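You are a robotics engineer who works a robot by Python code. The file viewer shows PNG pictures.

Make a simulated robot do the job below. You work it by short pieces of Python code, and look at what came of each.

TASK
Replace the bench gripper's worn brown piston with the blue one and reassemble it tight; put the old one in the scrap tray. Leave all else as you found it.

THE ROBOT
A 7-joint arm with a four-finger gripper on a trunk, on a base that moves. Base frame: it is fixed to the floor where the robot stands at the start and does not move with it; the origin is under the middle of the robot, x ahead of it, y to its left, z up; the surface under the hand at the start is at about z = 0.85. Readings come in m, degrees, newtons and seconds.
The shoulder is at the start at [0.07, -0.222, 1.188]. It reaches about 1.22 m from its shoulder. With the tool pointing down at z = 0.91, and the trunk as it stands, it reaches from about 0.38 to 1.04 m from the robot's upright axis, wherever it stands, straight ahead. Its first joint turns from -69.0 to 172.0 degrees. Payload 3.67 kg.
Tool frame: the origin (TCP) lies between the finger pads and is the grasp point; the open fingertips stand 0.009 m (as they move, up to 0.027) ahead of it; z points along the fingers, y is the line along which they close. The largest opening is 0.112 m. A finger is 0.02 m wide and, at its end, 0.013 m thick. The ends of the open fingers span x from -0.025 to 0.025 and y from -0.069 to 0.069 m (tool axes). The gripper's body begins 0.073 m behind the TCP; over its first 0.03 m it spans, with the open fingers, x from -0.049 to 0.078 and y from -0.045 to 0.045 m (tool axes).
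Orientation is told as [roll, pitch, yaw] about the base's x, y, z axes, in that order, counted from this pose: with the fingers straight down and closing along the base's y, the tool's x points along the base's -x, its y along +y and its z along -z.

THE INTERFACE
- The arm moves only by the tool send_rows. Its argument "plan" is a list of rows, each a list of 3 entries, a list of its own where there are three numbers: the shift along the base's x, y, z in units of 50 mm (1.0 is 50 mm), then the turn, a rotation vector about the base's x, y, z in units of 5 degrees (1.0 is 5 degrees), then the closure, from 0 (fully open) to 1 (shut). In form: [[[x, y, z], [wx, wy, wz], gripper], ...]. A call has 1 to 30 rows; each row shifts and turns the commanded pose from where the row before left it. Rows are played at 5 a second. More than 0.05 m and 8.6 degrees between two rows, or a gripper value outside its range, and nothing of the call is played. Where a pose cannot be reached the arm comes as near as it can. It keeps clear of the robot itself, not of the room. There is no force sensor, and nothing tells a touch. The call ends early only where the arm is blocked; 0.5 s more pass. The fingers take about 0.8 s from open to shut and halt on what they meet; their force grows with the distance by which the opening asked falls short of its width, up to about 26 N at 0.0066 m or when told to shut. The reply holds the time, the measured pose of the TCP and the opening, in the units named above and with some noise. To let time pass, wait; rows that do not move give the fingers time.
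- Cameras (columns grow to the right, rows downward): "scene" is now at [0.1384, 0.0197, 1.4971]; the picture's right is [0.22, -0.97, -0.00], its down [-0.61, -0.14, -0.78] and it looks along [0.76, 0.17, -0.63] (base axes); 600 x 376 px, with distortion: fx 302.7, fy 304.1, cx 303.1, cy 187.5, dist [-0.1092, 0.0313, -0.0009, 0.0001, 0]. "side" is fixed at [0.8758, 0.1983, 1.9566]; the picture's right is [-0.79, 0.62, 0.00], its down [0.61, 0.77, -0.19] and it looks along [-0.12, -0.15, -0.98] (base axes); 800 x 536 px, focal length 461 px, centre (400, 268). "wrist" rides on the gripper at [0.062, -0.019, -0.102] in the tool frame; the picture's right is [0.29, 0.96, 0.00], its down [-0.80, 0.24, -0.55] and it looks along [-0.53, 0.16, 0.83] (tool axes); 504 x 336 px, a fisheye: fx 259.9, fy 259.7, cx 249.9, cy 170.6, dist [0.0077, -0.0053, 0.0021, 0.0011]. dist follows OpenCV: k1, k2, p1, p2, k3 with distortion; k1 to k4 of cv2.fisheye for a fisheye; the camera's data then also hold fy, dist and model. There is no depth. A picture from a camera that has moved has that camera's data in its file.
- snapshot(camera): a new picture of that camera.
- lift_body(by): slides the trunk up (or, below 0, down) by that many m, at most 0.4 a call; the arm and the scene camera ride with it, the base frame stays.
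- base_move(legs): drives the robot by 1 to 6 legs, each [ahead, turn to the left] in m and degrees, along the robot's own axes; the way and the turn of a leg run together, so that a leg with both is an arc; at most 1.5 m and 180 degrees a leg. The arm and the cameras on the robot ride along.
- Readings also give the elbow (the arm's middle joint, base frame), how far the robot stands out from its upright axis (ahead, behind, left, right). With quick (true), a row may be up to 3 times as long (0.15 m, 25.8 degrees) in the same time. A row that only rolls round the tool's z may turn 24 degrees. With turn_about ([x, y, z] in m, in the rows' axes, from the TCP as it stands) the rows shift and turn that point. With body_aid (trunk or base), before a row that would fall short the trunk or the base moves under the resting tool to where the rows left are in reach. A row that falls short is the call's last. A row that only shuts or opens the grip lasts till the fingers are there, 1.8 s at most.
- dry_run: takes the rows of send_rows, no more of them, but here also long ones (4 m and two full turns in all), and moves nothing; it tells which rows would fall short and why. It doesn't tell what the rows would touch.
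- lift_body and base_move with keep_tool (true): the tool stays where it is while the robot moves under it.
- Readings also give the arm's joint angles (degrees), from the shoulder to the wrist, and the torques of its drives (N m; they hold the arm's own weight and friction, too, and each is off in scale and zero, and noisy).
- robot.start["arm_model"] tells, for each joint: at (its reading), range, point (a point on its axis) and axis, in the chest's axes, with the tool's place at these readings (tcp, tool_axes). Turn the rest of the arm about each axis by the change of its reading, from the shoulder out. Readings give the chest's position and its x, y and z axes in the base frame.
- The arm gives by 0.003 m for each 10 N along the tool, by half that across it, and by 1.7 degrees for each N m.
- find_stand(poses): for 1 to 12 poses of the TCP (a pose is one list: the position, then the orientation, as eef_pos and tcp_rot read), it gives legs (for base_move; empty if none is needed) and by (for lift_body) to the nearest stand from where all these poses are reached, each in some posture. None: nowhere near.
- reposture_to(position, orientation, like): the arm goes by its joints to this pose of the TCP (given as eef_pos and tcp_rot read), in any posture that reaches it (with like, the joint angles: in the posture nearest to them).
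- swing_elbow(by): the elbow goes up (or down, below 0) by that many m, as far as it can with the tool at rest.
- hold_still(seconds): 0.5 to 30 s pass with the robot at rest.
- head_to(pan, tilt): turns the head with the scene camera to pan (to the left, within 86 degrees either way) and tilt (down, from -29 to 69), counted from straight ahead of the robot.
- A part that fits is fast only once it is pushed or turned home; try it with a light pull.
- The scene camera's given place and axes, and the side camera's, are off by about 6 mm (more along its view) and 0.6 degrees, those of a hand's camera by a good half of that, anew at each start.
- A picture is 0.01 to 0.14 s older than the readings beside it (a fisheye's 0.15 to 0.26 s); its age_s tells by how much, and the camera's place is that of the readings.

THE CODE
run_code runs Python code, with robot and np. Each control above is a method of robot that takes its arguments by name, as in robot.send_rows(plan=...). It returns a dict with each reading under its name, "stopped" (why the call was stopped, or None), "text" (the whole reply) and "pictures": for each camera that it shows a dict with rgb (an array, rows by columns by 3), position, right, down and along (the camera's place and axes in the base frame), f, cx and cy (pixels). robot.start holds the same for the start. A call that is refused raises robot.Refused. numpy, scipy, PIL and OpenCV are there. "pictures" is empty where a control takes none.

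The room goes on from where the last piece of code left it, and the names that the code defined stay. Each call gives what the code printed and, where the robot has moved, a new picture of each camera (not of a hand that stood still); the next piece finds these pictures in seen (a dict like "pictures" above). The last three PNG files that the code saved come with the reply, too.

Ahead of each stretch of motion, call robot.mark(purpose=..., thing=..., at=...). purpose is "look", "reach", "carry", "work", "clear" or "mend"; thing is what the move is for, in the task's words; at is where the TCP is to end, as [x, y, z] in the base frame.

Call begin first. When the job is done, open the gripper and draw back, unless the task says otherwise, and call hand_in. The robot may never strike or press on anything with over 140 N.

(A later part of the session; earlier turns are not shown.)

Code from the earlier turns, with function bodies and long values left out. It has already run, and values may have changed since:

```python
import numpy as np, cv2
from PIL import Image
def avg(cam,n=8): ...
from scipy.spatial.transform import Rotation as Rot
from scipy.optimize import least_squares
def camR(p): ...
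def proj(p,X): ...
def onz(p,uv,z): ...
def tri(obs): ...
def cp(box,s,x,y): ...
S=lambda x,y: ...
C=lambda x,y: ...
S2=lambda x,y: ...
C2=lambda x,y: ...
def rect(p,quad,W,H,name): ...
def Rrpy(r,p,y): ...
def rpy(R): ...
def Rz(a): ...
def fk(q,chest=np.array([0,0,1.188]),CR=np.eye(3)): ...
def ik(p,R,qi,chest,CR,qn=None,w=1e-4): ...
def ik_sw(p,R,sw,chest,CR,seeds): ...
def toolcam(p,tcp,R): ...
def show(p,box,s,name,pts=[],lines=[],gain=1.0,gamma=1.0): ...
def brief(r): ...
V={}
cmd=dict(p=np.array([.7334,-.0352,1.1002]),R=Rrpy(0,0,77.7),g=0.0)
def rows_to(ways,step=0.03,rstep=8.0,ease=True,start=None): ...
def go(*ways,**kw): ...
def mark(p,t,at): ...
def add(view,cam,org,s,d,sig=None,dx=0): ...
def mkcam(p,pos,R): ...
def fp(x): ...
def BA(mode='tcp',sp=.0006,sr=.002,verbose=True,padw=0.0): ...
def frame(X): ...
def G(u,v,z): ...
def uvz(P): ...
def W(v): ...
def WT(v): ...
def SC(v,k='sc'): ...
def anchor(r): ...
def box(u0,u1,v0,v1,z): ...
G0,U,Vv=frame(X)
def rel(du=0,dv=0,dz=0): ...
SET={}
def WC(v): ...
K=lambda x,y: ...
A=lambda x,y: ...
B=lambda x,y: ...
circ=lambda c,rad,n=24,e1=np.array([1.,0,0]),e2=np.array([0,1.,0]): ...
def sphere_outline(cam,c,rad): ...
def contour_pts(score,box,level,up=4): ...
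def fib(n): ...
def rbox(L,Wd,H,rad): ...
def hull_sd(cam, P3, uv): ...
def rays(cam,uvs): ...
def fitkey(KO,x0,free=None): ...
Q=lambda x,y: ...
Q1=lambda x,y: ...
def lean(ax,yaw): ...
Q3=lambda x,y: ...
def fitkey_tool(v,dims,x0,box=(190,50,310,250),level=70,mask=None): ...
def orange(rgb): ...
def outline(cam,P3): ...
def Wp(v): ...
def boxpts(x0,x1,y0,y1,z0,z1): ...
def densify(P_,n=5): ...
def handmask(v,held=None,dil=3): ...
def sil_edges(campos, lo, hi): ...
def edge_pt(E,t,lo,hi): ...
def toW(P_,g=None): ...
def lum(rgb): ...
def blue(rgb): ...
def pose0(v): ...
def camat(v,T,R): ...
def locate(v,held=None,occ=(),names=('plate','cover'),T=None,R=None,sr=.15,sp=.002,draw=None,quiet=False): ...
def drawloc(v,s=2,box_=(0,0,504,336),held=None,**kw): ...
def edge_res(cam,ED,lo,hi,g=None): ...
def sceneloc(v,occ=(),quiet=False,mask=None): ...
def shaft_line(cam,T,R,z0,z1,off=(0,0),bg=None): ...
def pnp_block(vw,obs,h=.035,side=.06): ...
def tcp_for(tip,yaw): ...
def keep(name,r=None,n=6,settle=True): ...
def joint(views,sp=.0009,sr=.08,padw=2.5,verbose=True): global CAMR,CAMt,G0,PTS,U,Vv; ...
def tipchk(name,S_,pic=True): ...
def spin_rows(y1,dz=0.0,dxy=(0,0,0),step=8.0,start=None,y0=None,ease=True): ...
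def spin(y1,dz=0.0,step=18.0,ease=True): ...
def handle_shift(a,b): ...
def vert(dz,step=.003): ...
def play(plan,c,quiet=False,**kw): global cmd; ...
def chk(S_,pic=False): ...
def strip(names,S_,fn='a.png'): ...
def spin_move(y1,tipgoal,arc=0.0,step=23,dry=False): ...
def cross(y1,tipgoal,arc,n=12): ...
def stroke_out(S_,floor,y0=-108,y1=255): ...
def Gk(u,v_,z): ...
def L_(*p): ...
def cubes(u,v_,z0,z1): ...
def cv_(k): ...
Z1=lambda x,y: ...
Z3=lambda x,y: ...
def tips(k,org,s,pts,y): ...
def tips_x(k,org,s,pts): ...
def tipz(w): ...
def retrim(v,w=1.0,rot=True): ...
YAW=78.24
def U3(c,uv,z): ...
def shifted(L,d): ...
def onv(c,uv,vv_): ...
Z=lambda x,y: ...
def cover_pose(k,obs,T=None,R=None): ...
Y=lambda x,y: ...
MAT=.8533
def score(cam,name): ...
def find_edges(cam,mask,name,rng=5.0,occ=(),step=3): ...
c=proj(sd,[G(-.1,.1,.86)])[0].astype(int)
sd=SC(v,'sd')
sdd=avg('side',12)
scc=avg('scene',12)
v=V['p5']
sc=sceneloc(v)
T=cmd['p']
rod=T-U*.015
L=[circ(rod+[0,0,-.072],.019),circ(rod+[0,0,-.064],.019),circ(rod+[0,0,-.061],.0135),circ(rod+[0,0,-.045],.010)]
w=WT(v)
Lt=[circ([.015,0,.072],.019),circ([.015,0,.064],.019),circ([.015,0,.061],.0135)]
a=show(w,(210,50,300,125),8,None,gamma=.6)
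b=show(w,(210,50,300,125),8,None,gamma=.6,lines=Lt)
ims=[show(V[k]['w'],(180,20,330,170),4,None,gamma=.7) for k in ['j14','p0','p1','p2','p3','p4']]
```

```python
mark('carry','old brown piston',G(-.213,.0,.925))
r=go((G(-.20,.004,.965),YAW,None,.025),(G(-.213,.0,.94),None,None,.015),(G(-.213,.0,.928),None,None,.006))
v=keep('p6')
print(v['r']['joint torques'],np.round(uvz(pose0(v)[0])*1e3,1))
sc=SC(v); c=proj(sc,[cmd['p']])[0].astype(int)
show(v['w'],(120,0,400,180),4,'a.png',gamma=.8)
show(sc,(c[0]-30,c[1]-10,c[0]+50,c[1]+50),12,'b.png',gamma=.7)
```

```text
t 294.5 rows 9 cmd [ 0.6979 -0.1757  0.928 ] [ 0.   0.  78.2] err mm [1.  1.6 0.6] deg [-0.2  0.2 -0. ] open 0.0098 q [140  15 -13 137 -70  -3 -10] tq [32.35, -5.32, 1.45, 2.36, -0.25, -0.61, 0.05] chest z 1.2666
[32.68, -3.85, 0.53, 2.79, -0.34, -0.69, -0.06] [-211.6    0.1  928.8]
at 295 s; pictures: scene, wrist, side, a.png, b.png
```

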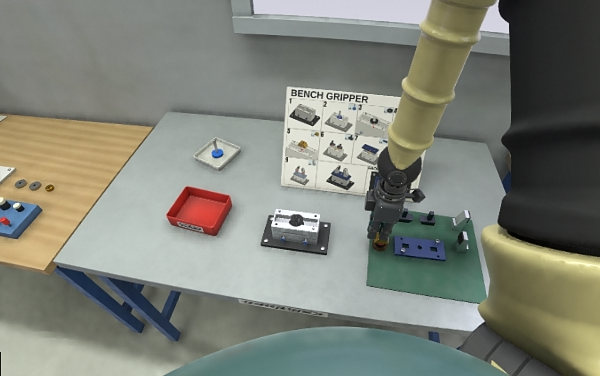

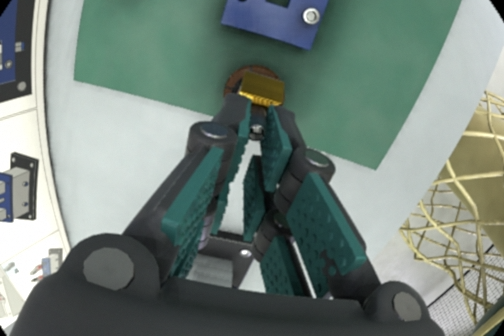

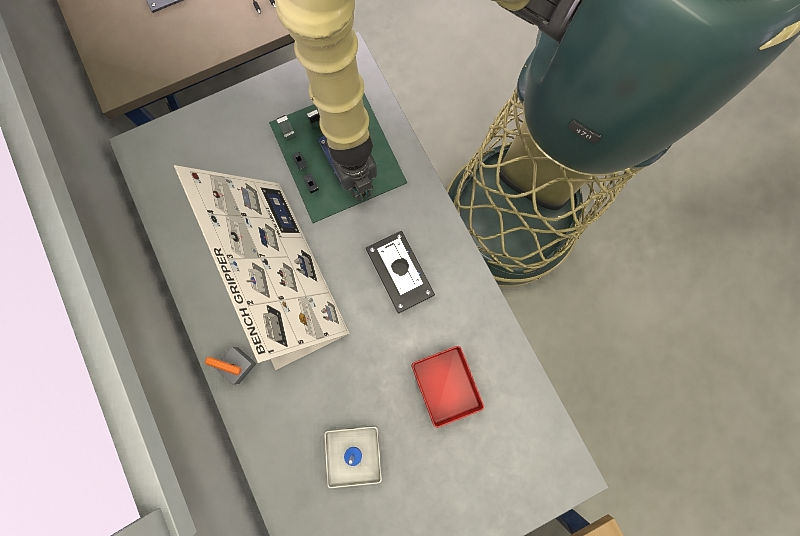

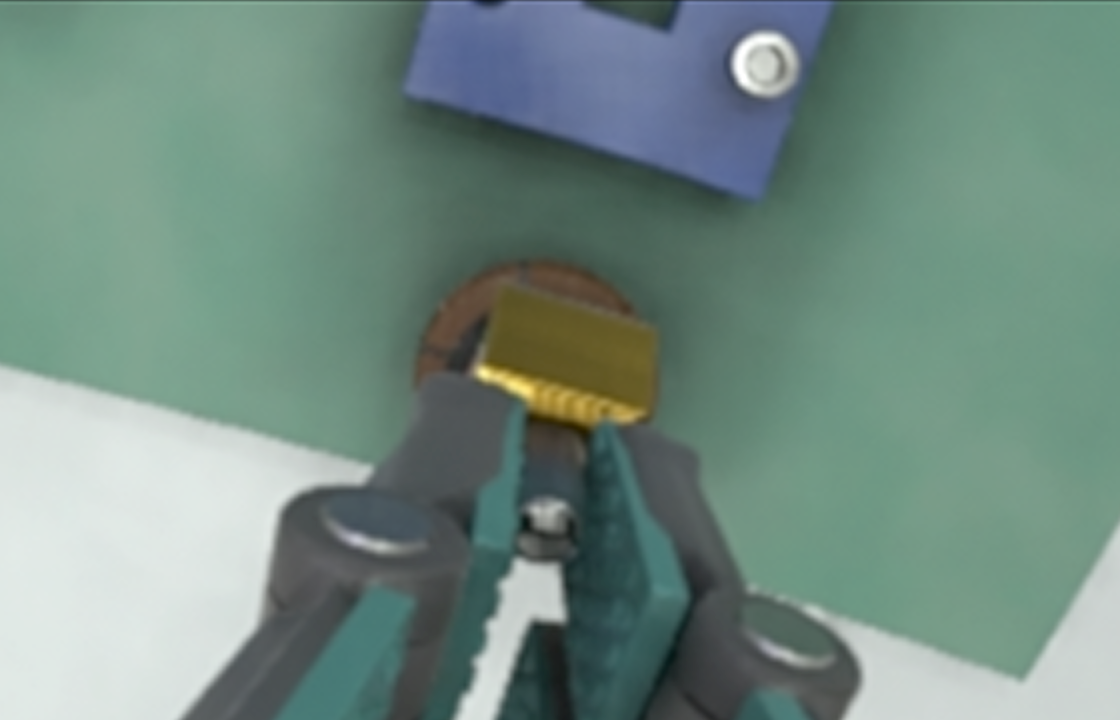

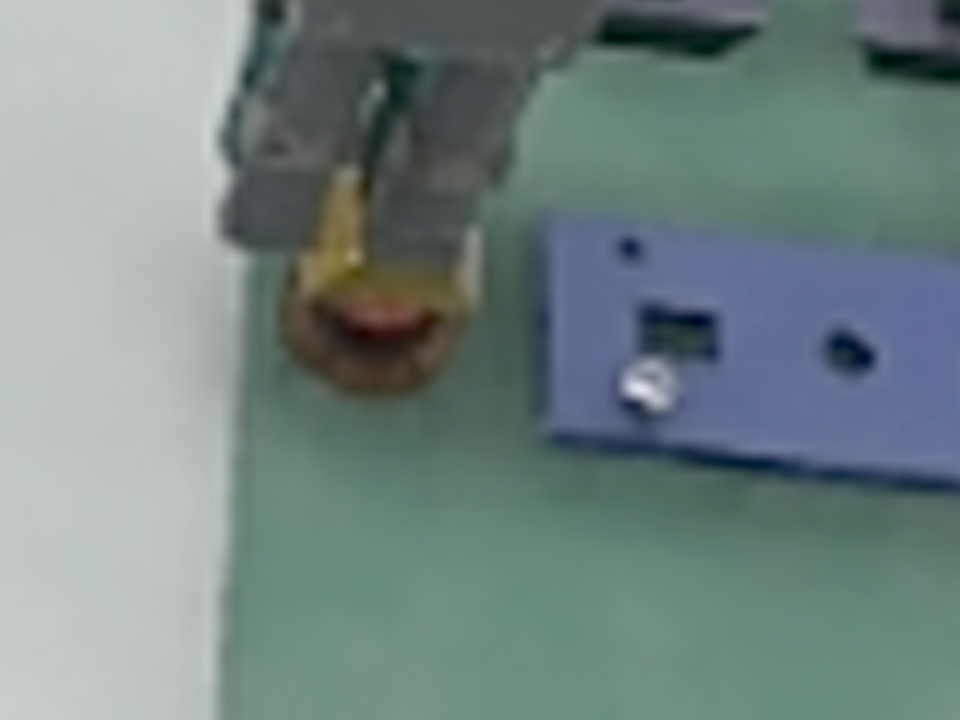

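```python
from scipy.ndimage import map_coordinates, gaussian_filter
def rays(p,uv):
    uv=np.asarray(uv,float); x=(uv[:,0]-p['cx'])/p['f']; y=(uv[:,1]-p['cy'])/p.get('fy',p['f'])
    td=np.hypot(x,y); th=td.copy(); k=p['dist']
    for i in range(12): th=td/(1+k[0]*th**2+k[1]*th**4+k[2]*th**6+k[3]*th**8)
    td=np.maximum(td,1e-12)
    return np.stack([x/td*np.sin(th),y/td*np.sin(th),np.cos(th)],1)@camR(p).T
def gray(p,s=.8): return gaussian_filter(p['rgb'].astype(float).mean(2),s)
def flowT(a,b,z,region,excl=None,sr=.05,d0=None):
    """true motion of the TCP from view a to view b, from the plane z inside region(u,v)"""
    Ta,Ra=a['cmd']['p'],a['cmd']['R']; ca=camat(a,Ta,Ra)
    A=gray(a['w']); B=gray(b['w']); gy,gx=np.gradient(A); m=(np.hypot(gx,gy)>2.5)&~handmask(a,None)&~handmask(b,None)
    if excl is not None: m[excl[1]:excl[3],excl[0]:excl[2]]=False
    m[:4]=False; m[-4:]=False
    ys,xs=np.nonzero(m); d=rays(ca,np.c_[xs,ys]); ok=d[:,2]<-.3
    P=ca['position']+d*((z-ca['position'][2])/d[:,2])[:,None]; Q=P-G0; ok&=region(Q@U,Q@Vv)
    P=P[ok]; I=A[ys[ok],xs[ok]]
    def f(x):
        c=camat(b,Ta+x[:3],Rot.from_rotvec(x[3:6]).as_matrix()@b['cmd']['R']); uv=proj(c,P)
        return np.r_[(map_coordinates(B,[uv[:,1],uv[:,0]],order=1,mode='nearest')*x[6]+x[7]-I)/6,np.degrees(x[3:6])/sr]
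    x=np.r_[b['cmd']['p']-Ta if d0 is None else d0,0,0,0,1,0]
    s=least_squares(f,x,x_scale=[1e-3]*6+[.05,5],loss='soft_l1'); x=s.x
    print('moved uvz mm',np.round([x[:3]@U*1e3,x[:3]@Vv*1e3,x[2]*1e3],2),'asked',np.round((uvz(b['cmd']['p'])-uvz(Ta))*1e3,2),'rot',np.round(np.degrees(x[3:6]),2),'n',len(P),'res',round(float(np.median(np.abs(s.fun))),2))
    return x
MATREG=lambda u,v:(u<-.18)&(u>-.52)&(v>-.14)&(v<.145)
r=vert(-.0035,.002); v=keep('p7'); print(v['r']['joint torques'])
flowT(V['p6'],v,.856,MATREG,excl=(215,58,295,140))
```

```text
t 295.5 rows 2 cmd [ 0.6979 -0.1757  0.9245] [ 0.   0.  78.2] err mm [1.  1.5 3.9] deg [-0.4  0.3  0.1] open 0.0098 q [140  15 -13 137 -71  -3  -9] tq [30.02, -3.76, -1.14, 4.54, -0.57, -0.5, -0.05] chest z 1.2702
[28.84, -4.32, 0.39, 2.78, -0.21, -0.5, -0.11]
moved uvz mm [ 0.05 -0.09 -0.11] asked [ 0.   0.  -3.5] rot [-0.16 -0.03  0.  ] n 4615 res 0.18
at 296 s; pictures: scene, wrist, side
```

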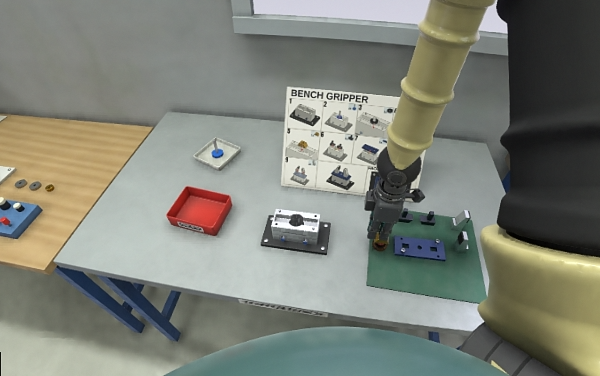

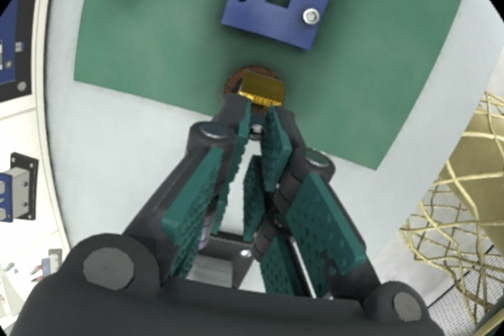

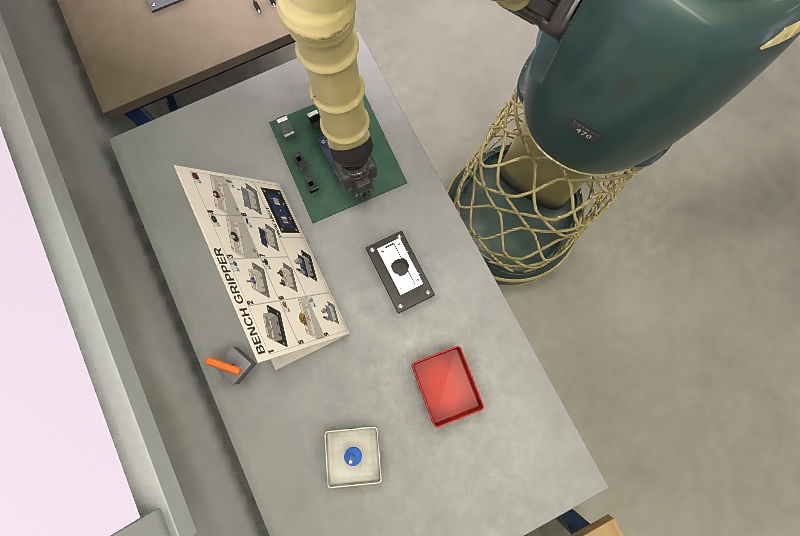

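```python
SET['old']=dict(p=G(-.213,0,.9285),note='rod grip, near pair')
mark('reach','brass wedge',G(-.213,0,.914))
r=go((G(-.213,0,.9283),None,None,.004),(None,None,.70),(G(-.213,0,.914),None,None,.007),ease=False)
v=keep('w0'); print(v['r']['joint torques'],v['r']['opening'])
x=flowT(V['p6'],v,.856,MATREG,excl=(180,50,320,160))
sc=SC(v); c=proj(sc,[cmd['p']])[0].astype(int)
show(v['w'],(180,40,330,170),7,'a.png',gamma=.8)
show(sc,(c[0]-30,c[1]-10,c[0]+50,c[1]+50),12,'b.png',gamma=.7)
```

```text
t 297.6 rows 5 cmd [ 0.6979 -0.1757  0.914 ] [ 0.   0.  78.2] err mm [0.9 1.6 1.4] deg [ 0.2  0.3 -0. ] open 0.034 q [137  12 -14 137 -71   1  -8] tq [31.97, -4.1, -0.49, 1.08, -0.34, -0.88, 0.0] chest z 1.2693
[32.76, -4.27, 0.62, 2.92, -0.2, -0.5, -0.01] 0.034
moved uvz mm [  0.1    0.39 -13.28] asked [  0.   0. -14.] rot [0.23 0.16 0.11] n 4047 res 0.42
at 298 s; pictures: scene, wrist, side, a.png, b.png
```

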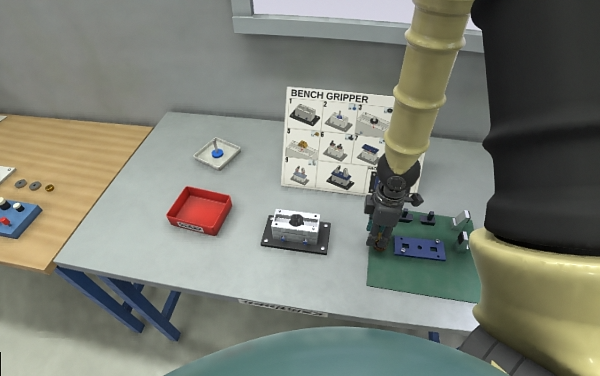

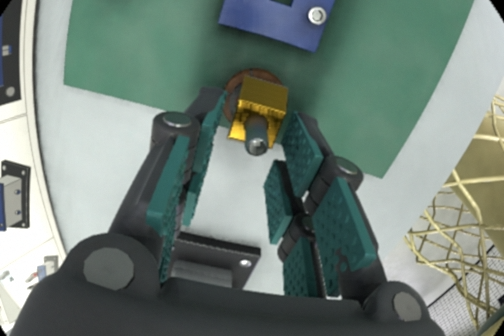

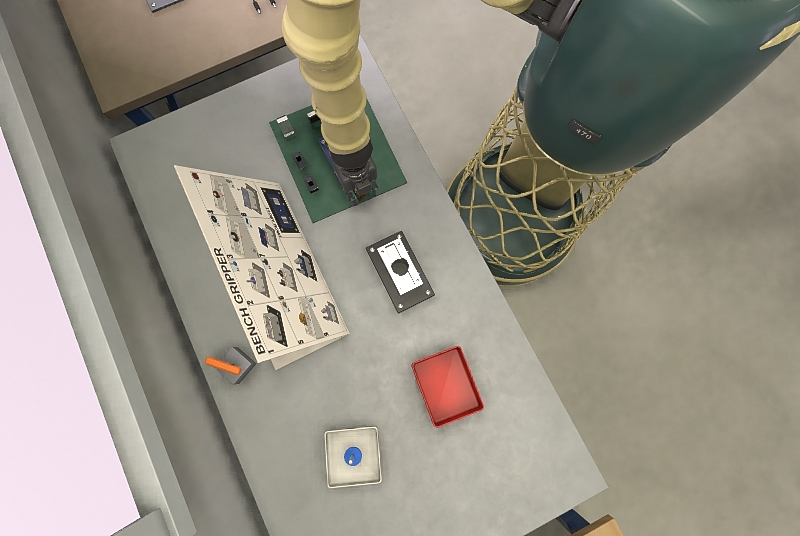

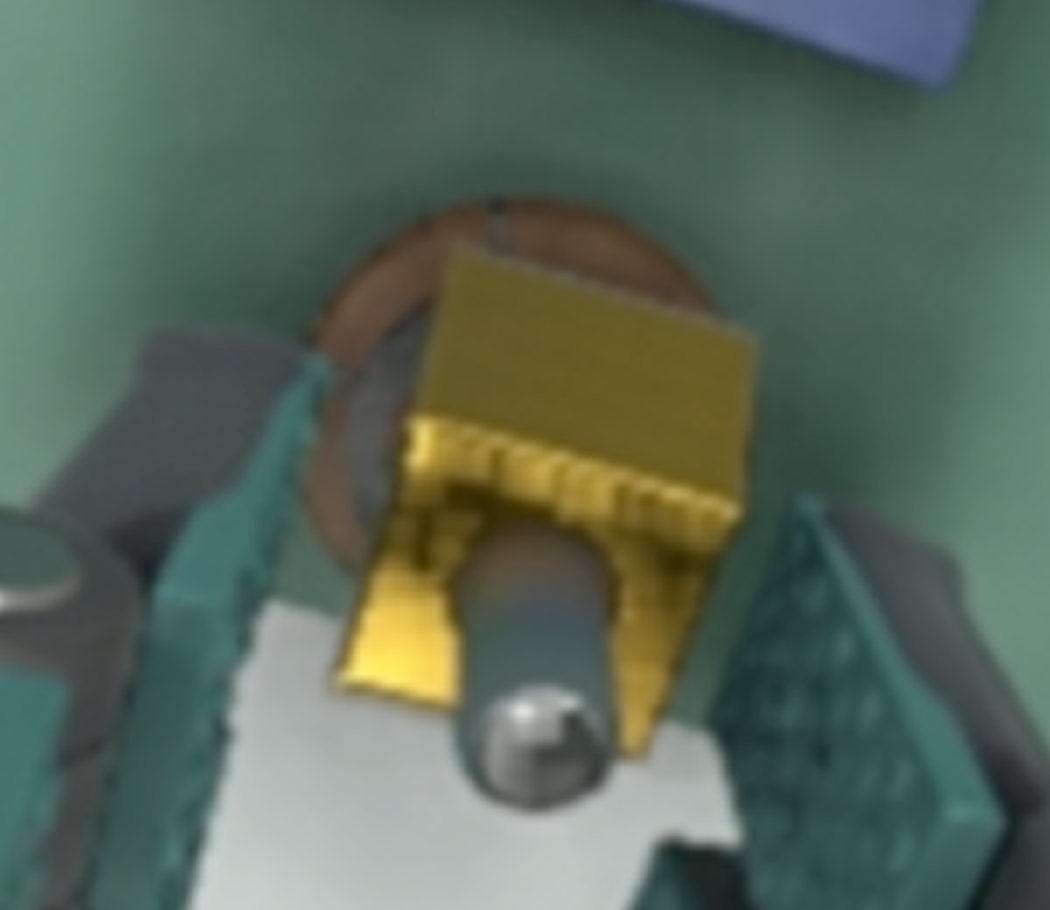

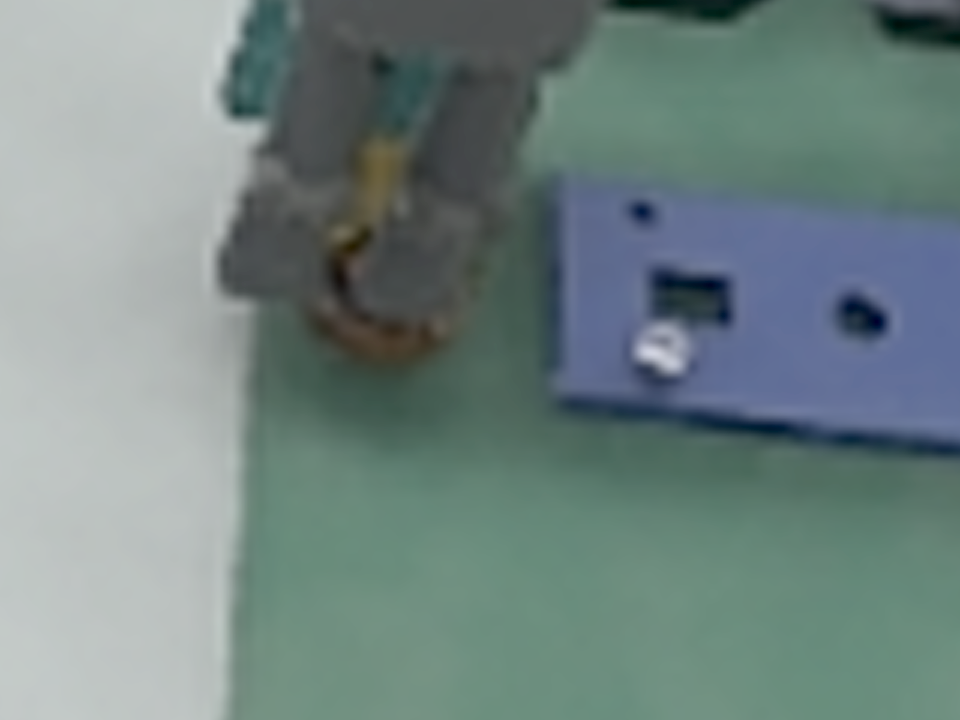

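```python
w=WT(V['w0']); B=(180,40)
def onzt(w,uv,z): return np.round(onz(w,uv,z)*1e3,1)
top=[(410,415),(742,515),(645,758),(335,685)]
for z in(.0157,.0167,.0177):
    P=[onz(w,cp(B,7,*a),z) for a in top]; print(z,np.round(np.array(P)[:,:2]*1e3,1).tolist())
for z in(.028,.030,.032,.034,.036):
    P=[onz(w,cp(B,7,*a),z) for a in[(457,247),(760,327)]]; print(z,np.round(np.array(P)[:,:2]*1e3,1).tolist(),np.linalg.norm(P[0]-P[1]))
print('rod tip',[onzt(w,cp(B,7,537,748),z) for z in(-.004,-.002,0)])
print('pad tips',onzt(w,cp(B,7,328,362),.0265),onzt(w,cp(B,7,805,497),.0265))
```

```text
0.0157 [[25.8, -11.5], [25.6, 11.2], [6.5, 11.0], [5.7, -11.2]]
0.0167 [[25.5, -11.4], [25.2, 11.4], [6.0, 11.2], [5.2, -11.2]]
0.0177 [[25.1, -11.4], [24.9, 11.7], [5.5, 11.5], [4.7, -11.1]]
0.028 [[34.7, -11.2], [35.5, 10.6]] 0.02181332459013992
0.03 [[34.3, -11.1], [35.1, 11.0]] 0.022163439504615357
0.032 [[33.8, -11.1], [34.7, 11.4]] 0.02251355441909079
0.034 [[33.4, -11.0], [34.3, 11.9]] 0.022863669333566226
0.036 [[33.0, -10.9], [33.9, 12.3]] 0.02321378424804166
rod tip [array([14.8,  0. , -4. ]), array([13.8,  0.4, -2. ]), array([12.8,  0.7,  0. ])]
pad tips [ 24.6 -17.5  26.5] [24.9 17.7 26.5]
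at 298 s; pictures: none, as the robot has not moved
```

```python
r=go((None,None,1.0))
v=keep('w1'); print(v['r']['opening'])
mark('carry','brass wedge',G(-.213,.075,.886))
r=go((rel(dz=.012),None,None,.006),(rel(dz=.047),None,None,.012))
v=keep('w2')
sc=SC(v); c=proj(sc,[G(-.228,0,.88)])[0].astype(int)
a=show(V['w1']['w'],(180,40,330,170),5,None,gamma=.8); b=show(v['w'],(180,40,330,170),5,None,gamma=.8)
Image.fromarray(np.hstack([a,b])).save('a.png')
show(sc,(c[0]-30,c[1]-35,c[0]+40,c[1]+20),14,'b.png',gamma=.7)
```

```text
t 298.7 rows 1 cmd [ 0.6979 -0.1757  0.914 ] [ 0.   0.  78.2] err mm [1.1 1.4 1.4] deg [-0.2  0.1 -0. ] open 0.0227 q [137  12 -14 136 -70   1  -8] tq [31.89, -2.72, -0.99, 4.0, -0.35, -0.73, 0.06] chest z 1.2694
0.0227
t 300.7 rows 6 cmd [ 0.6979 -0.1757  0.961 ] [ 0.   0.  78.2] err mm [0.2 0.2 1.5] deg [-0.2  0.2 -0. ] open 0.0227 q [146  21 -11 138 -68 -12 -13] tq [29.84, -8.3, 1.53, 1.88, -0.22, -0.54, -0.16] chest z 1.2693
at 301 s; pictures: scene, wrist, side, a.png, b.png
```

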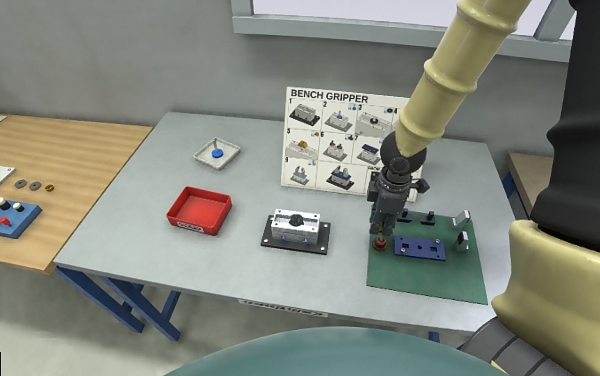

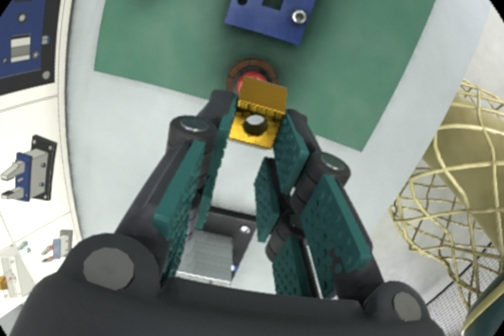

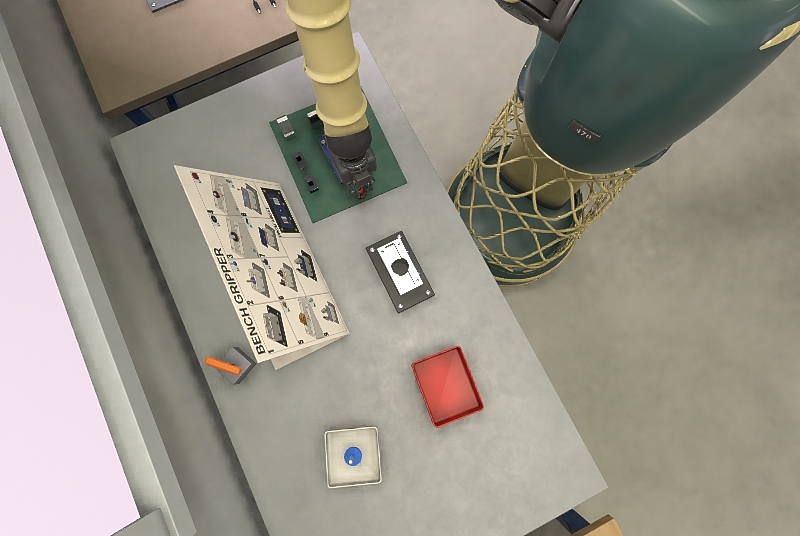

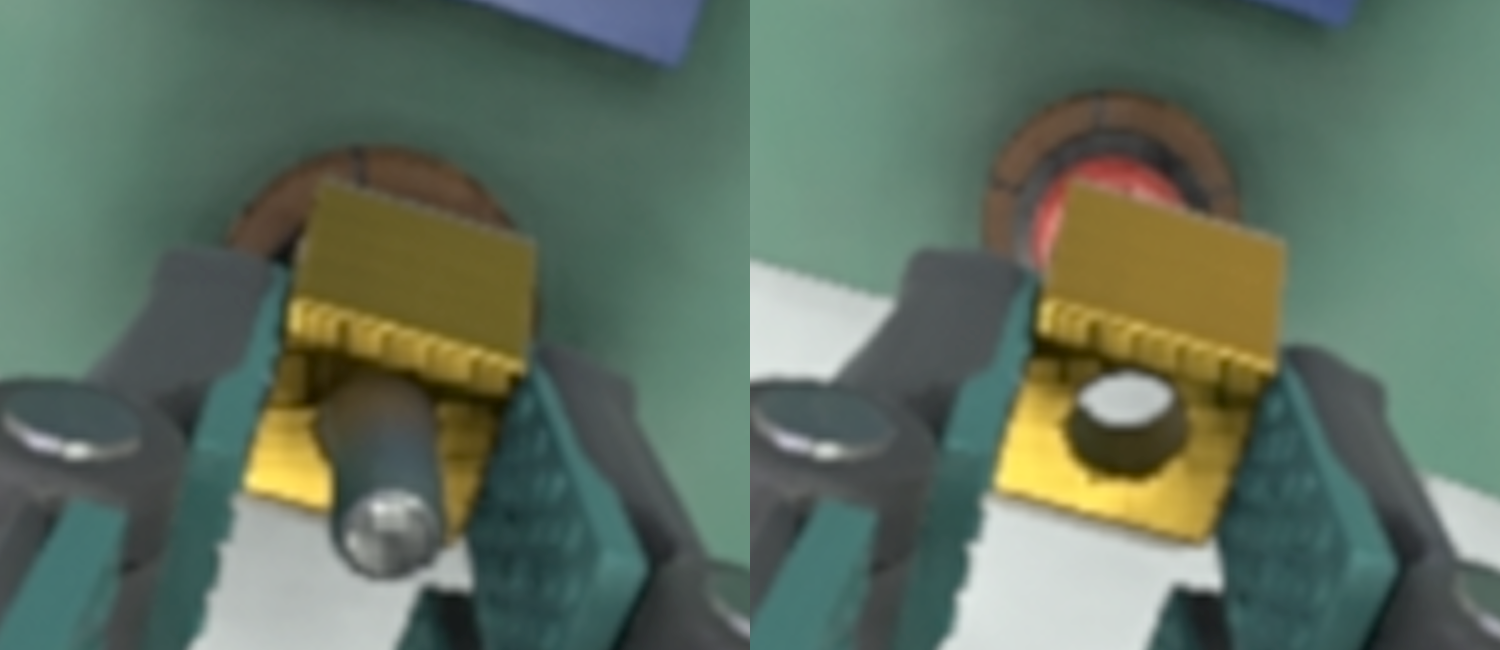

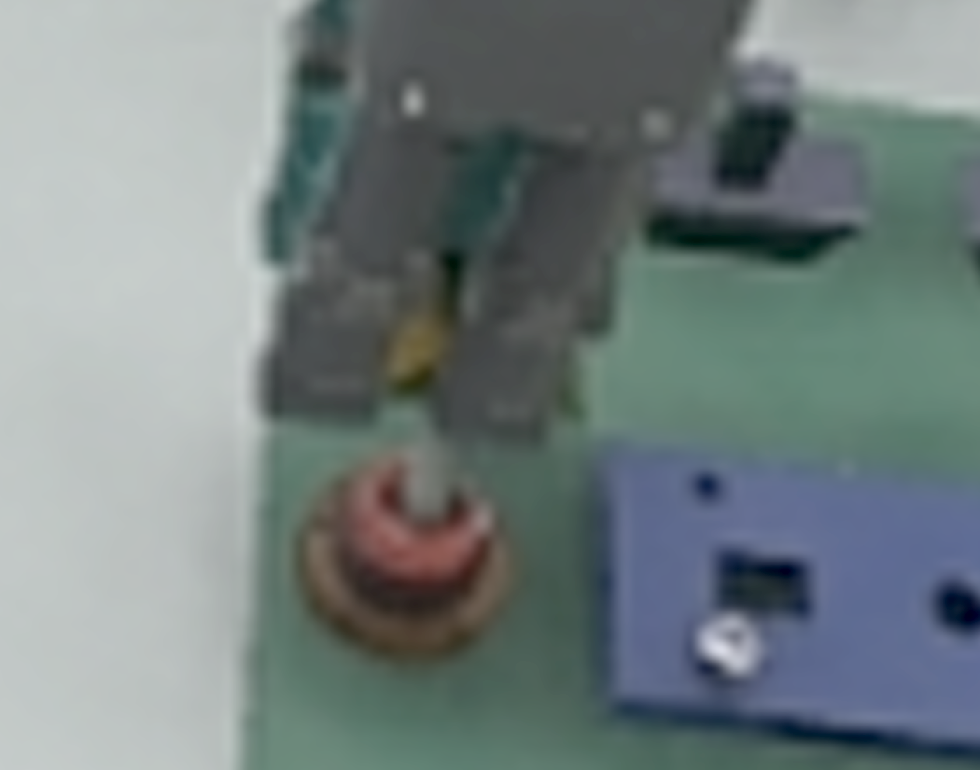

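```python
r=go((G(-.213,.045,.955),None,None,.025),(G(-.213,.075,.915),None,None,.025),(G(-.213,.075,.889),None,None,.012))
v=keep('w3'); print(v['r']['joint torques'])
r=vert(-.004,.002); v=keep('w4'); print(v['r']['joint torques'])
x=flowT(V['w3'],v,.856,lambda u,v:(u<-.18)&(u>-.52)&(v>-.14)&(v<.145)&(np.hypot(u+.228,v)>.05),excl=(215,58,300,160))
show(v['w'],(180,20,440,220),5,'a.png',gamma=.8)
```

```text
t 303.1 rows 8 cmd [ 0.7713 -0.191   0.889 ] [ 0.   0.  78.2] err mm [1.3 0.7 1.1] deg [ 0.2 -0.2 -0.1] open 0.0227 q [136  26  -8 126 -69 -12 -16] tq [37.1, -11.25, 3.7, 2.15, -0.47, -0.69, -0.13] chest z 1.269
[34.33, -10.49, 4.95, 1.86, -0.38, -0.75, 0.02]
t 304.3 rows 2 cmd [ 0.7713 -0.191   0.885 ] [ 0.   0.  78.2] err mm [1.  0.4 0.4] deg [ 0.2 -0.2 -0.1] open 0.0227 q [135  25  -8 126 -69 -12 -16] tq [34.94, -9.07, 3.17, 1.92, -0.25, -0.47, -0.02] chest z 1.2687
[36.49, -9.2, 3.58, 2.77, -0.28, -0.63, -0.12]
moved uvz mm [-0.26 -0.51 -3.62] asked [ 0.  0. -4.] rot [-0.05 -0.02  0.01] n 4851 res 0.34
at 305 s; pictures: scene, wrist, side, a.png
```

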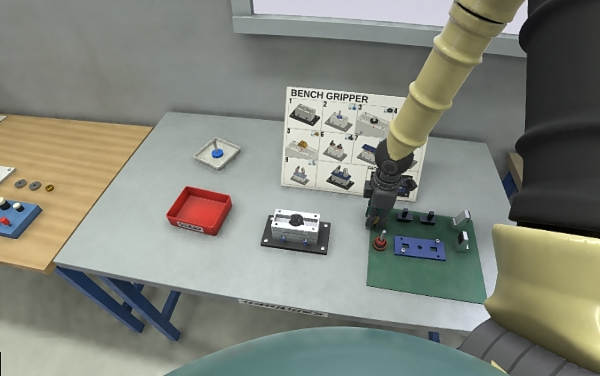

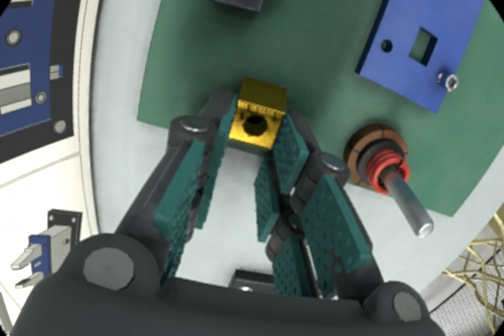

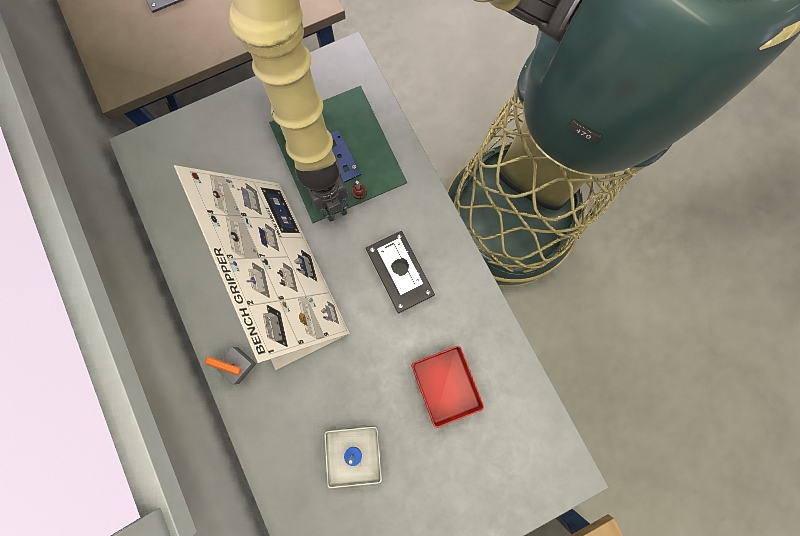

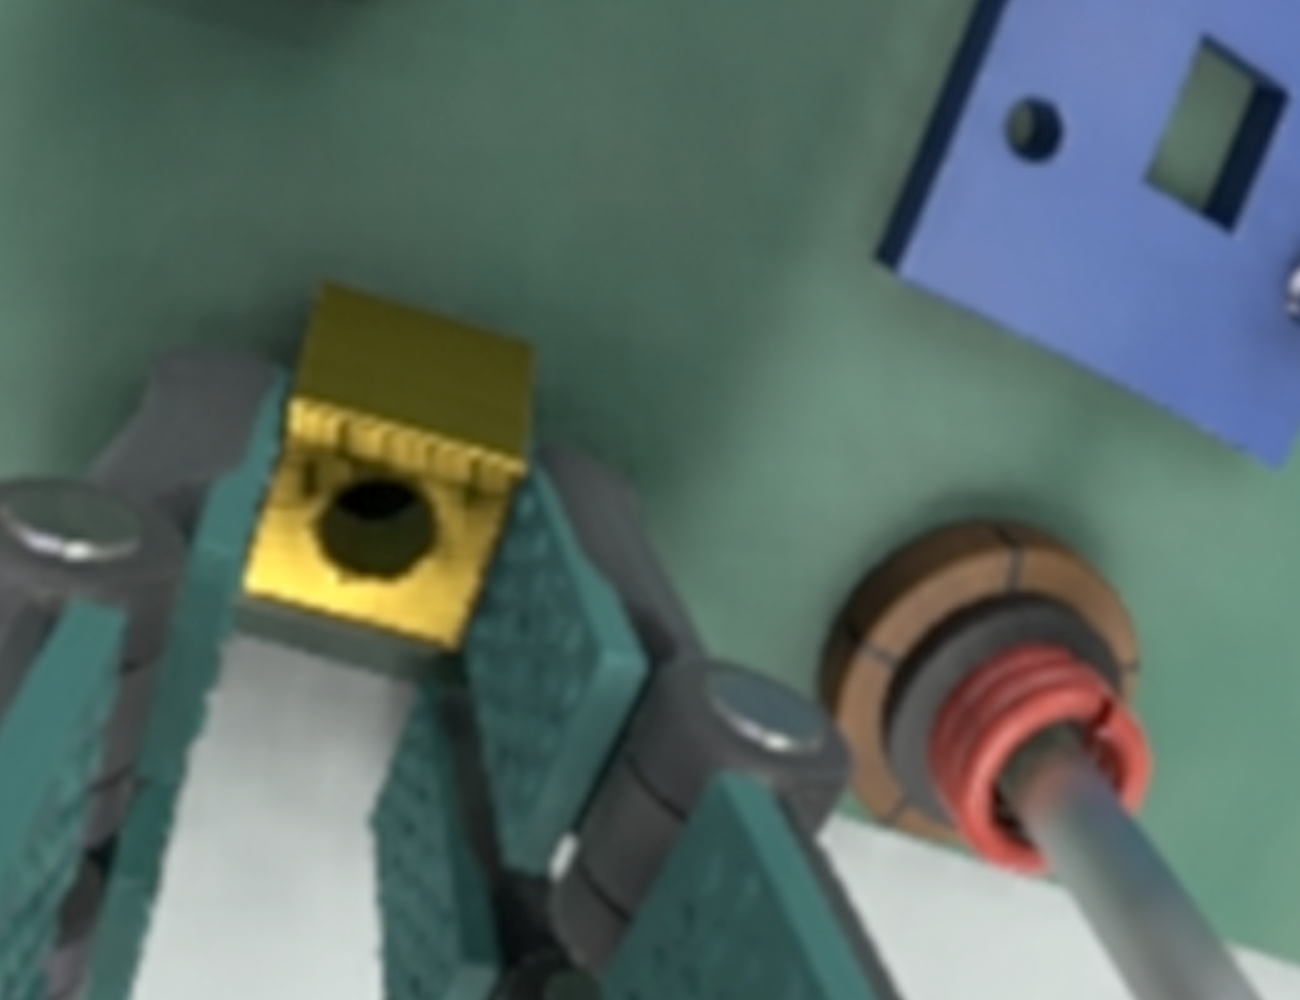

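```python
r=vert(-.0015,.002); v=keep('w5'); print(v['r']['joint torques'])
x=flowT(V['w4'],v,.856,lambda u,v:(u<-.18)&(u>-.52)&(v>-.14)&(v<.145)&(np.hypot(u+.228,v)>.05),excl=(215,58,300,160))
show(v['w'],(335,115,445,245),9,'a.png',gamma=.7)
```

```text
t 305.2 rows 1 cmd [ 0.7713 -0.191   0.8835] [ 0.   0.  78.2] err mm [0.3 1.5 1.7] deg [-0.  -0.1 -0. ] open 0.0227 q [135  25  -8 126 -69 -12 -16] tq [32.97, -8.21, 4.09, 2.12, -0.35, -0.54, 0.08] chest z 1.2688
[34.79, -9.27, 2.01, 2.4, -0.61, -0.45, -0.13]
moved uvz mm [ 0.6  -0.51 -0.96] asked [ 0.   0.  -1.5] rot [-0.32  0.17  0.04] n 5099 res 0.27
at 306 s; pictures: scene, wrist, side, a.png
```

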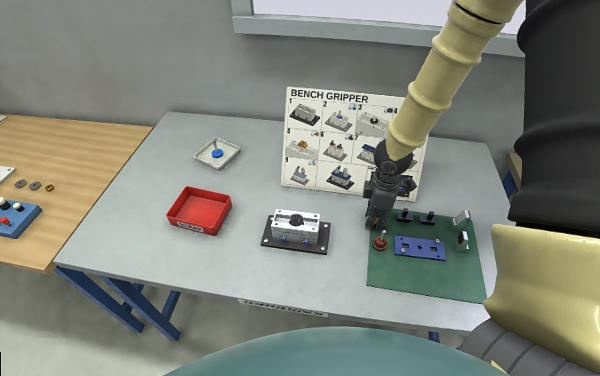

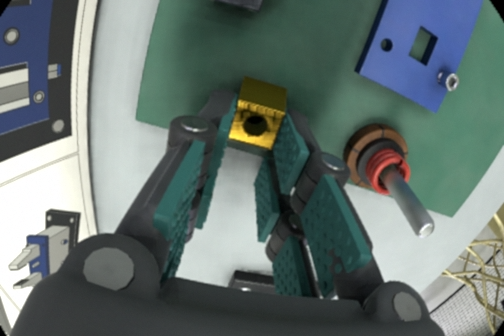

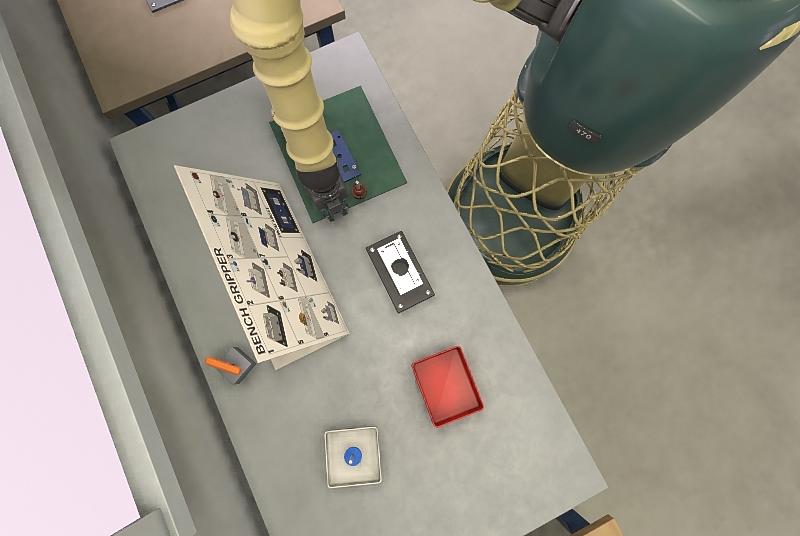

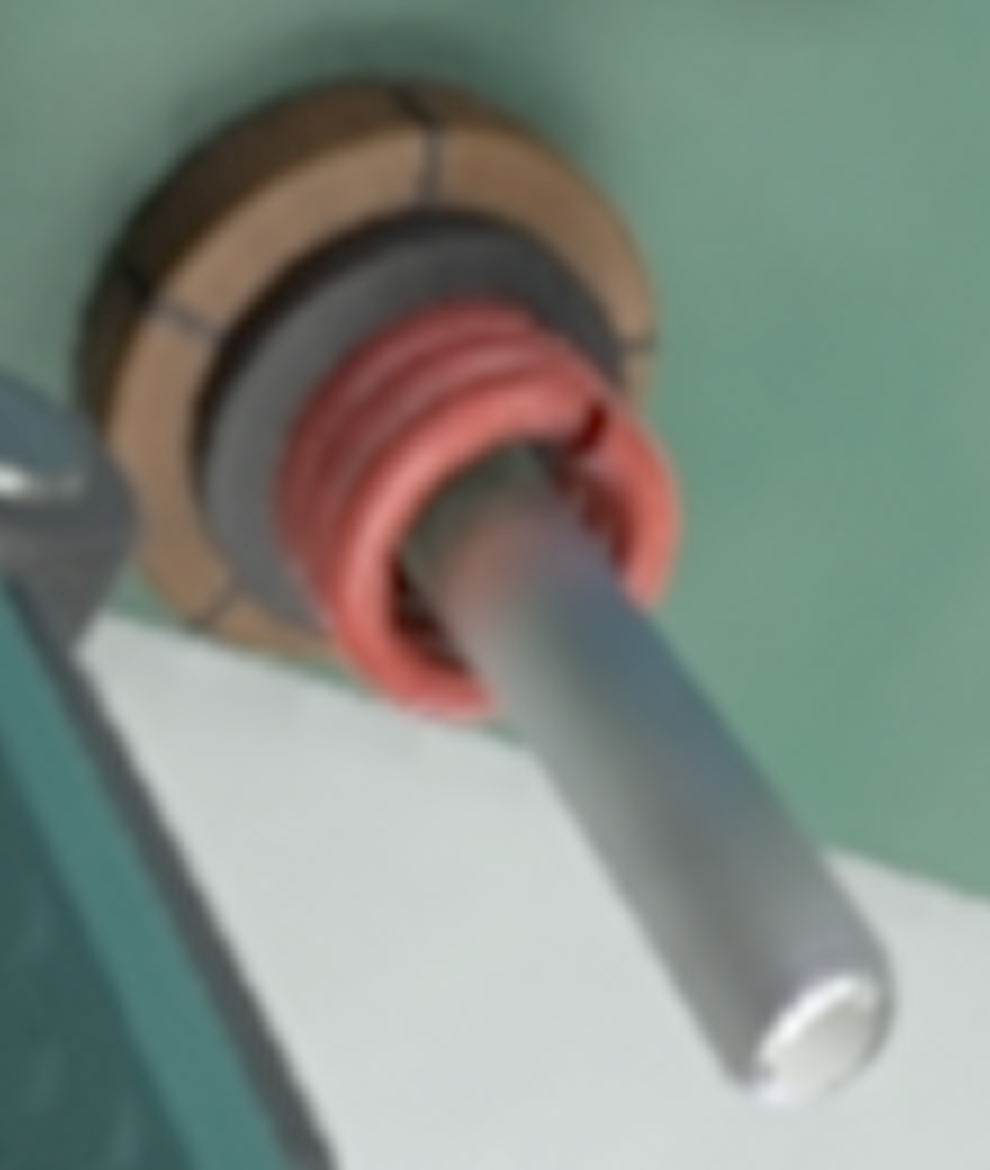

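```python
v=V['w5']; T=G(-.213,.075,.8852); R=Rrpy(0,0,YAW); cam=camat(v,T,R); B=(335,115)
def pts(L): return np.array([cp(B,9,*a) for a in L])
obs={'db':pts([(78,370),(100,278),(160,190),(245,115),(335,78),(400,75)]),
     'dt':pts([(104,440),(125,360),(160,300),(230,215),(330,148),(430,125),(520,135),(600,195),(645,270),(655,340),(125,545),(165,605),(230,645)]),
     'wb':pts([(193,440),(215,350),(270,280),(350,228),(430,208),(500,222)]),
     'wt':pts([(205,470),(230,385),(290,305),(360,255),(440,235),(520,250),(580,300),(612,355),(215,555),(250,600),(300,630)]),
     'st':pts([(335,560),(365,480),(430,410),(510,372),(590,385),(655,440),(680,510),(665,590),(350,650),(400,700),(460,718)]),
     'sb':pts([(276,500),(300,420),(360,350),(430,308),(490,300)]),
     'rt':pts([(758,1060),(790,1010),(850,972),(885,1005),(865,1060),(810,1100),(770,1098)])}
def cres(cam,uv,c,z,r):
    d=rays(cam,uv); P=cam['position']+d*((z-cam['position'][2])/d[:,2])[:,None]; return (np.linalg.norm(P[:,:2]-c[:2],axis=1)-r)*1e3
def f(x):
    c=G(x[0],x[1],0); rd,z1,rw,z2,rs,z3,rt,z4,z0,zs=x[2:]
    return np.r_[cres(cam,obs['db'],c,z0,rd),cres(cam,obs['dt'],c,z1,rd),cres(cam,obs['wb'],c,z1,rw),cres(cam,obs['wt'],c,z2,rw),cres(cam,obs['st'],c,z3,rs),cres(cam,obs['sb'],c,zs,rs),cres(cam,obs['rt'],c,z4,rt),(z0-MAT)*2e3,(z4-z0-.0657)*1e3]
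s=least_squares(f,[-.228,0,.02,.861,.0135,.865,.01,.88,.003,.919,MAT,.867],x_scale=1e-3)
x=s.x; print('centre',np.round(x[:2]*1e3,1)); print(dict(zip('rd z1 rw z2 rs z3 rt z4 z0 zs'.split(),np.round([a*1e3 if a<.5 else (a-x[10])*1e3 for a in x[2:]],1))),x[10],np.round(np.std(s.fun),2))
c=G(x[0],x[1],0); zz=lambda z:c+[0,0,z]
show(cam,(335,115,445,245),9,'a.png',gamma=.7,lines=[circ(zz(x[10]),x[2],48),circ(zz(x[3]),x[2],48),circ(zz(x[3]),x[4],48),circ(zz(x[5]),x[4],48),circ(zz(x[7]),x[6],48),circ(zz(x[9]),x[8],48),circ(zz(x[9]-.004),.0049,48)])
print('spring inner',np.round(cres(cam,pts([(392,570),(425,500),(510,442),(410,640),(622,560)]),c,x[7],0),1))
```

```text
centre [-227.3   -0.9]
{'rd': np.float64(20.2), 'z1': np.float64(8.0), 'rw': np.float64(14.8), 'z2': np.float64(11.8), 'rs': np.float64(12.2), 'z3': np.float64(25.0), 'rt': np.float64(4.1), 'z4': np.float64(65.6), 'z0': np.float64(0.0), 'zs': np.float64(16.0)} 0.8533122277870113 0.42
spring inner [7.6 7.9 8.3 7.6 9. ]
at 306 s; pictures: a.png
```

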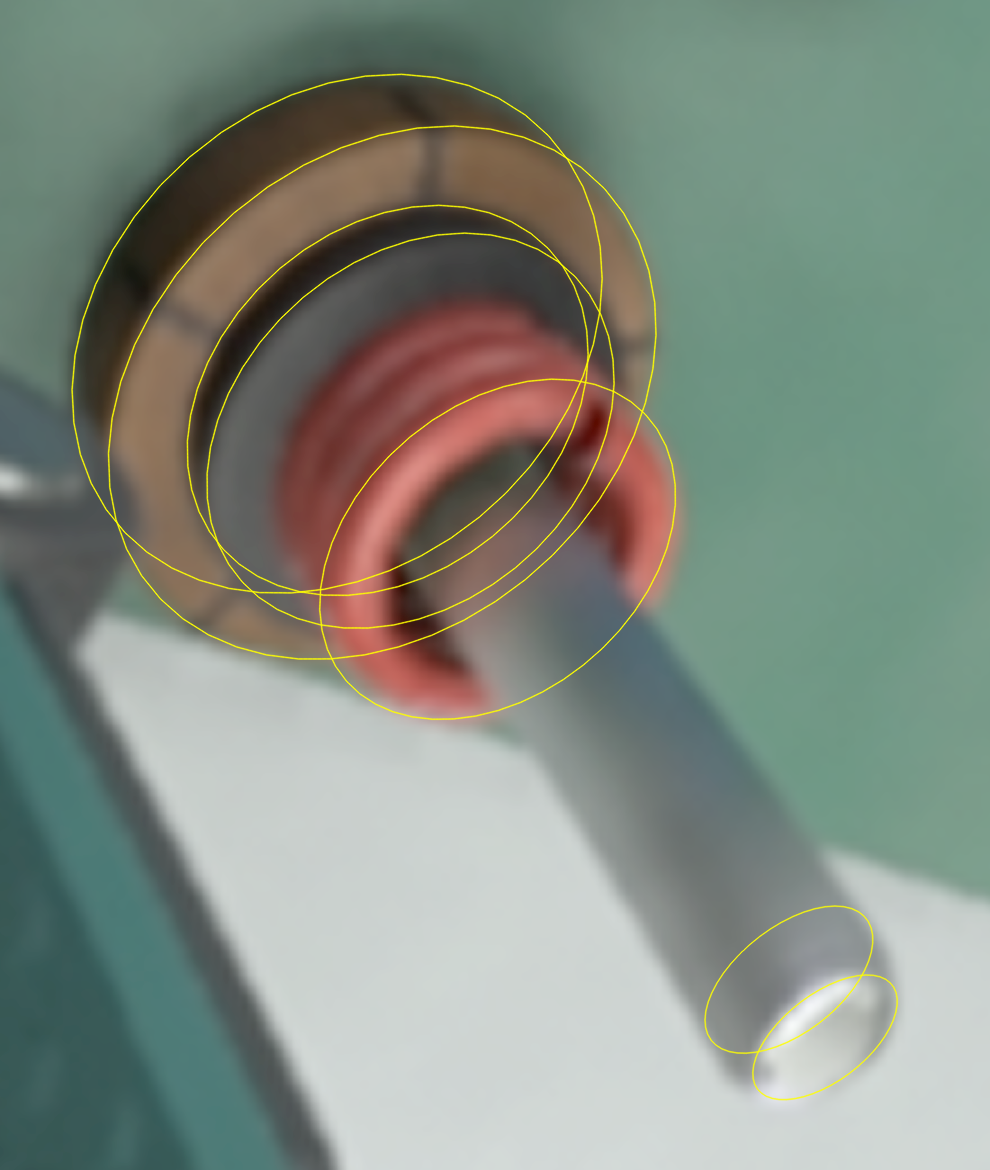

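```python
v=V['w5']; sd=SC(v,'sd'); sc=SC(v)
c1=proj(sd,[G(.335,.285,.87)])[0].astype(int); c2=proj(sc,[G(.335,.285,.88)])[0].astype(int)
B1=(c1[0]-20,c1[1]-20,c1[0]+20,c1[1]+20); B2=(c2[0]-20,c2[1]-20,c2[0]+20,c2[1]+20); print(B1,B2)
def pist(c,z0): return [circ(c+[0,0,z0],.02),circ(c+[0,0,z0+.008],.02),circ(c+[0,0,z0+.0657],.004)]
def bluecen(cam,B):
    im=cam['rgb'][B[1]:B[3],B[0]:B[2]].astype(float); m=(im[...,2]-im[...,0])>60
    ys,xs=np.nonzero(m); (x,y),(a,b),t=cv2.fitEllipse(cv2.convexHull(np.c_[xs,ys].astype(np.float32)))
    return np.array([x+B[0],y+B[1]])
o=[(sd,bluecen(sd,B1)),(sc,bluecen(sc,B2))]; X,res=tri(o); print(np.round(uvz(X)*1e3,1),res,U3(sd,o[0][1],.860),U3(sc,o[1][1],.858))
c=G(*uvz(onz(sd,o[0][1],.860))[:2],0)
Image.fromarray(np.hstack([show(sd,B1,16,None,lines=pist(c,.853)),show(sc,B2,16,None,lines=pist(c,.853))])).save('a.png')
BLUE0=uvz(c)[:2]
ways=[(rel(dz=.03),None,.70,.02),(G(-.17,.075,.965),None,None),(G(0,.075,.99),None,None,.045),(G(.2,.14,.995),None,None,.045),(G(BLUE0[0]+.015,BLUE0[1],.965),None,None,.04)]
plan,c_=rows_to(ways); print(len(plan)); print(robot.dry_run(plan=plan)['text'])
```

```text
(np.int64(331), np.int64(437), np.int64(371), np.int64(477)) (np.int64(196), np.int64(127), np.int64(236), np.int64(167))
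[336.6 282.5 857.8] [array([0.38, 0.29]), array([ 0.3 , -0.06])] [335.3, 282.6] [337.4, 281.7]
21
every row is in reach
at 306 s; pictures: scene, wrist, side, a.png
```

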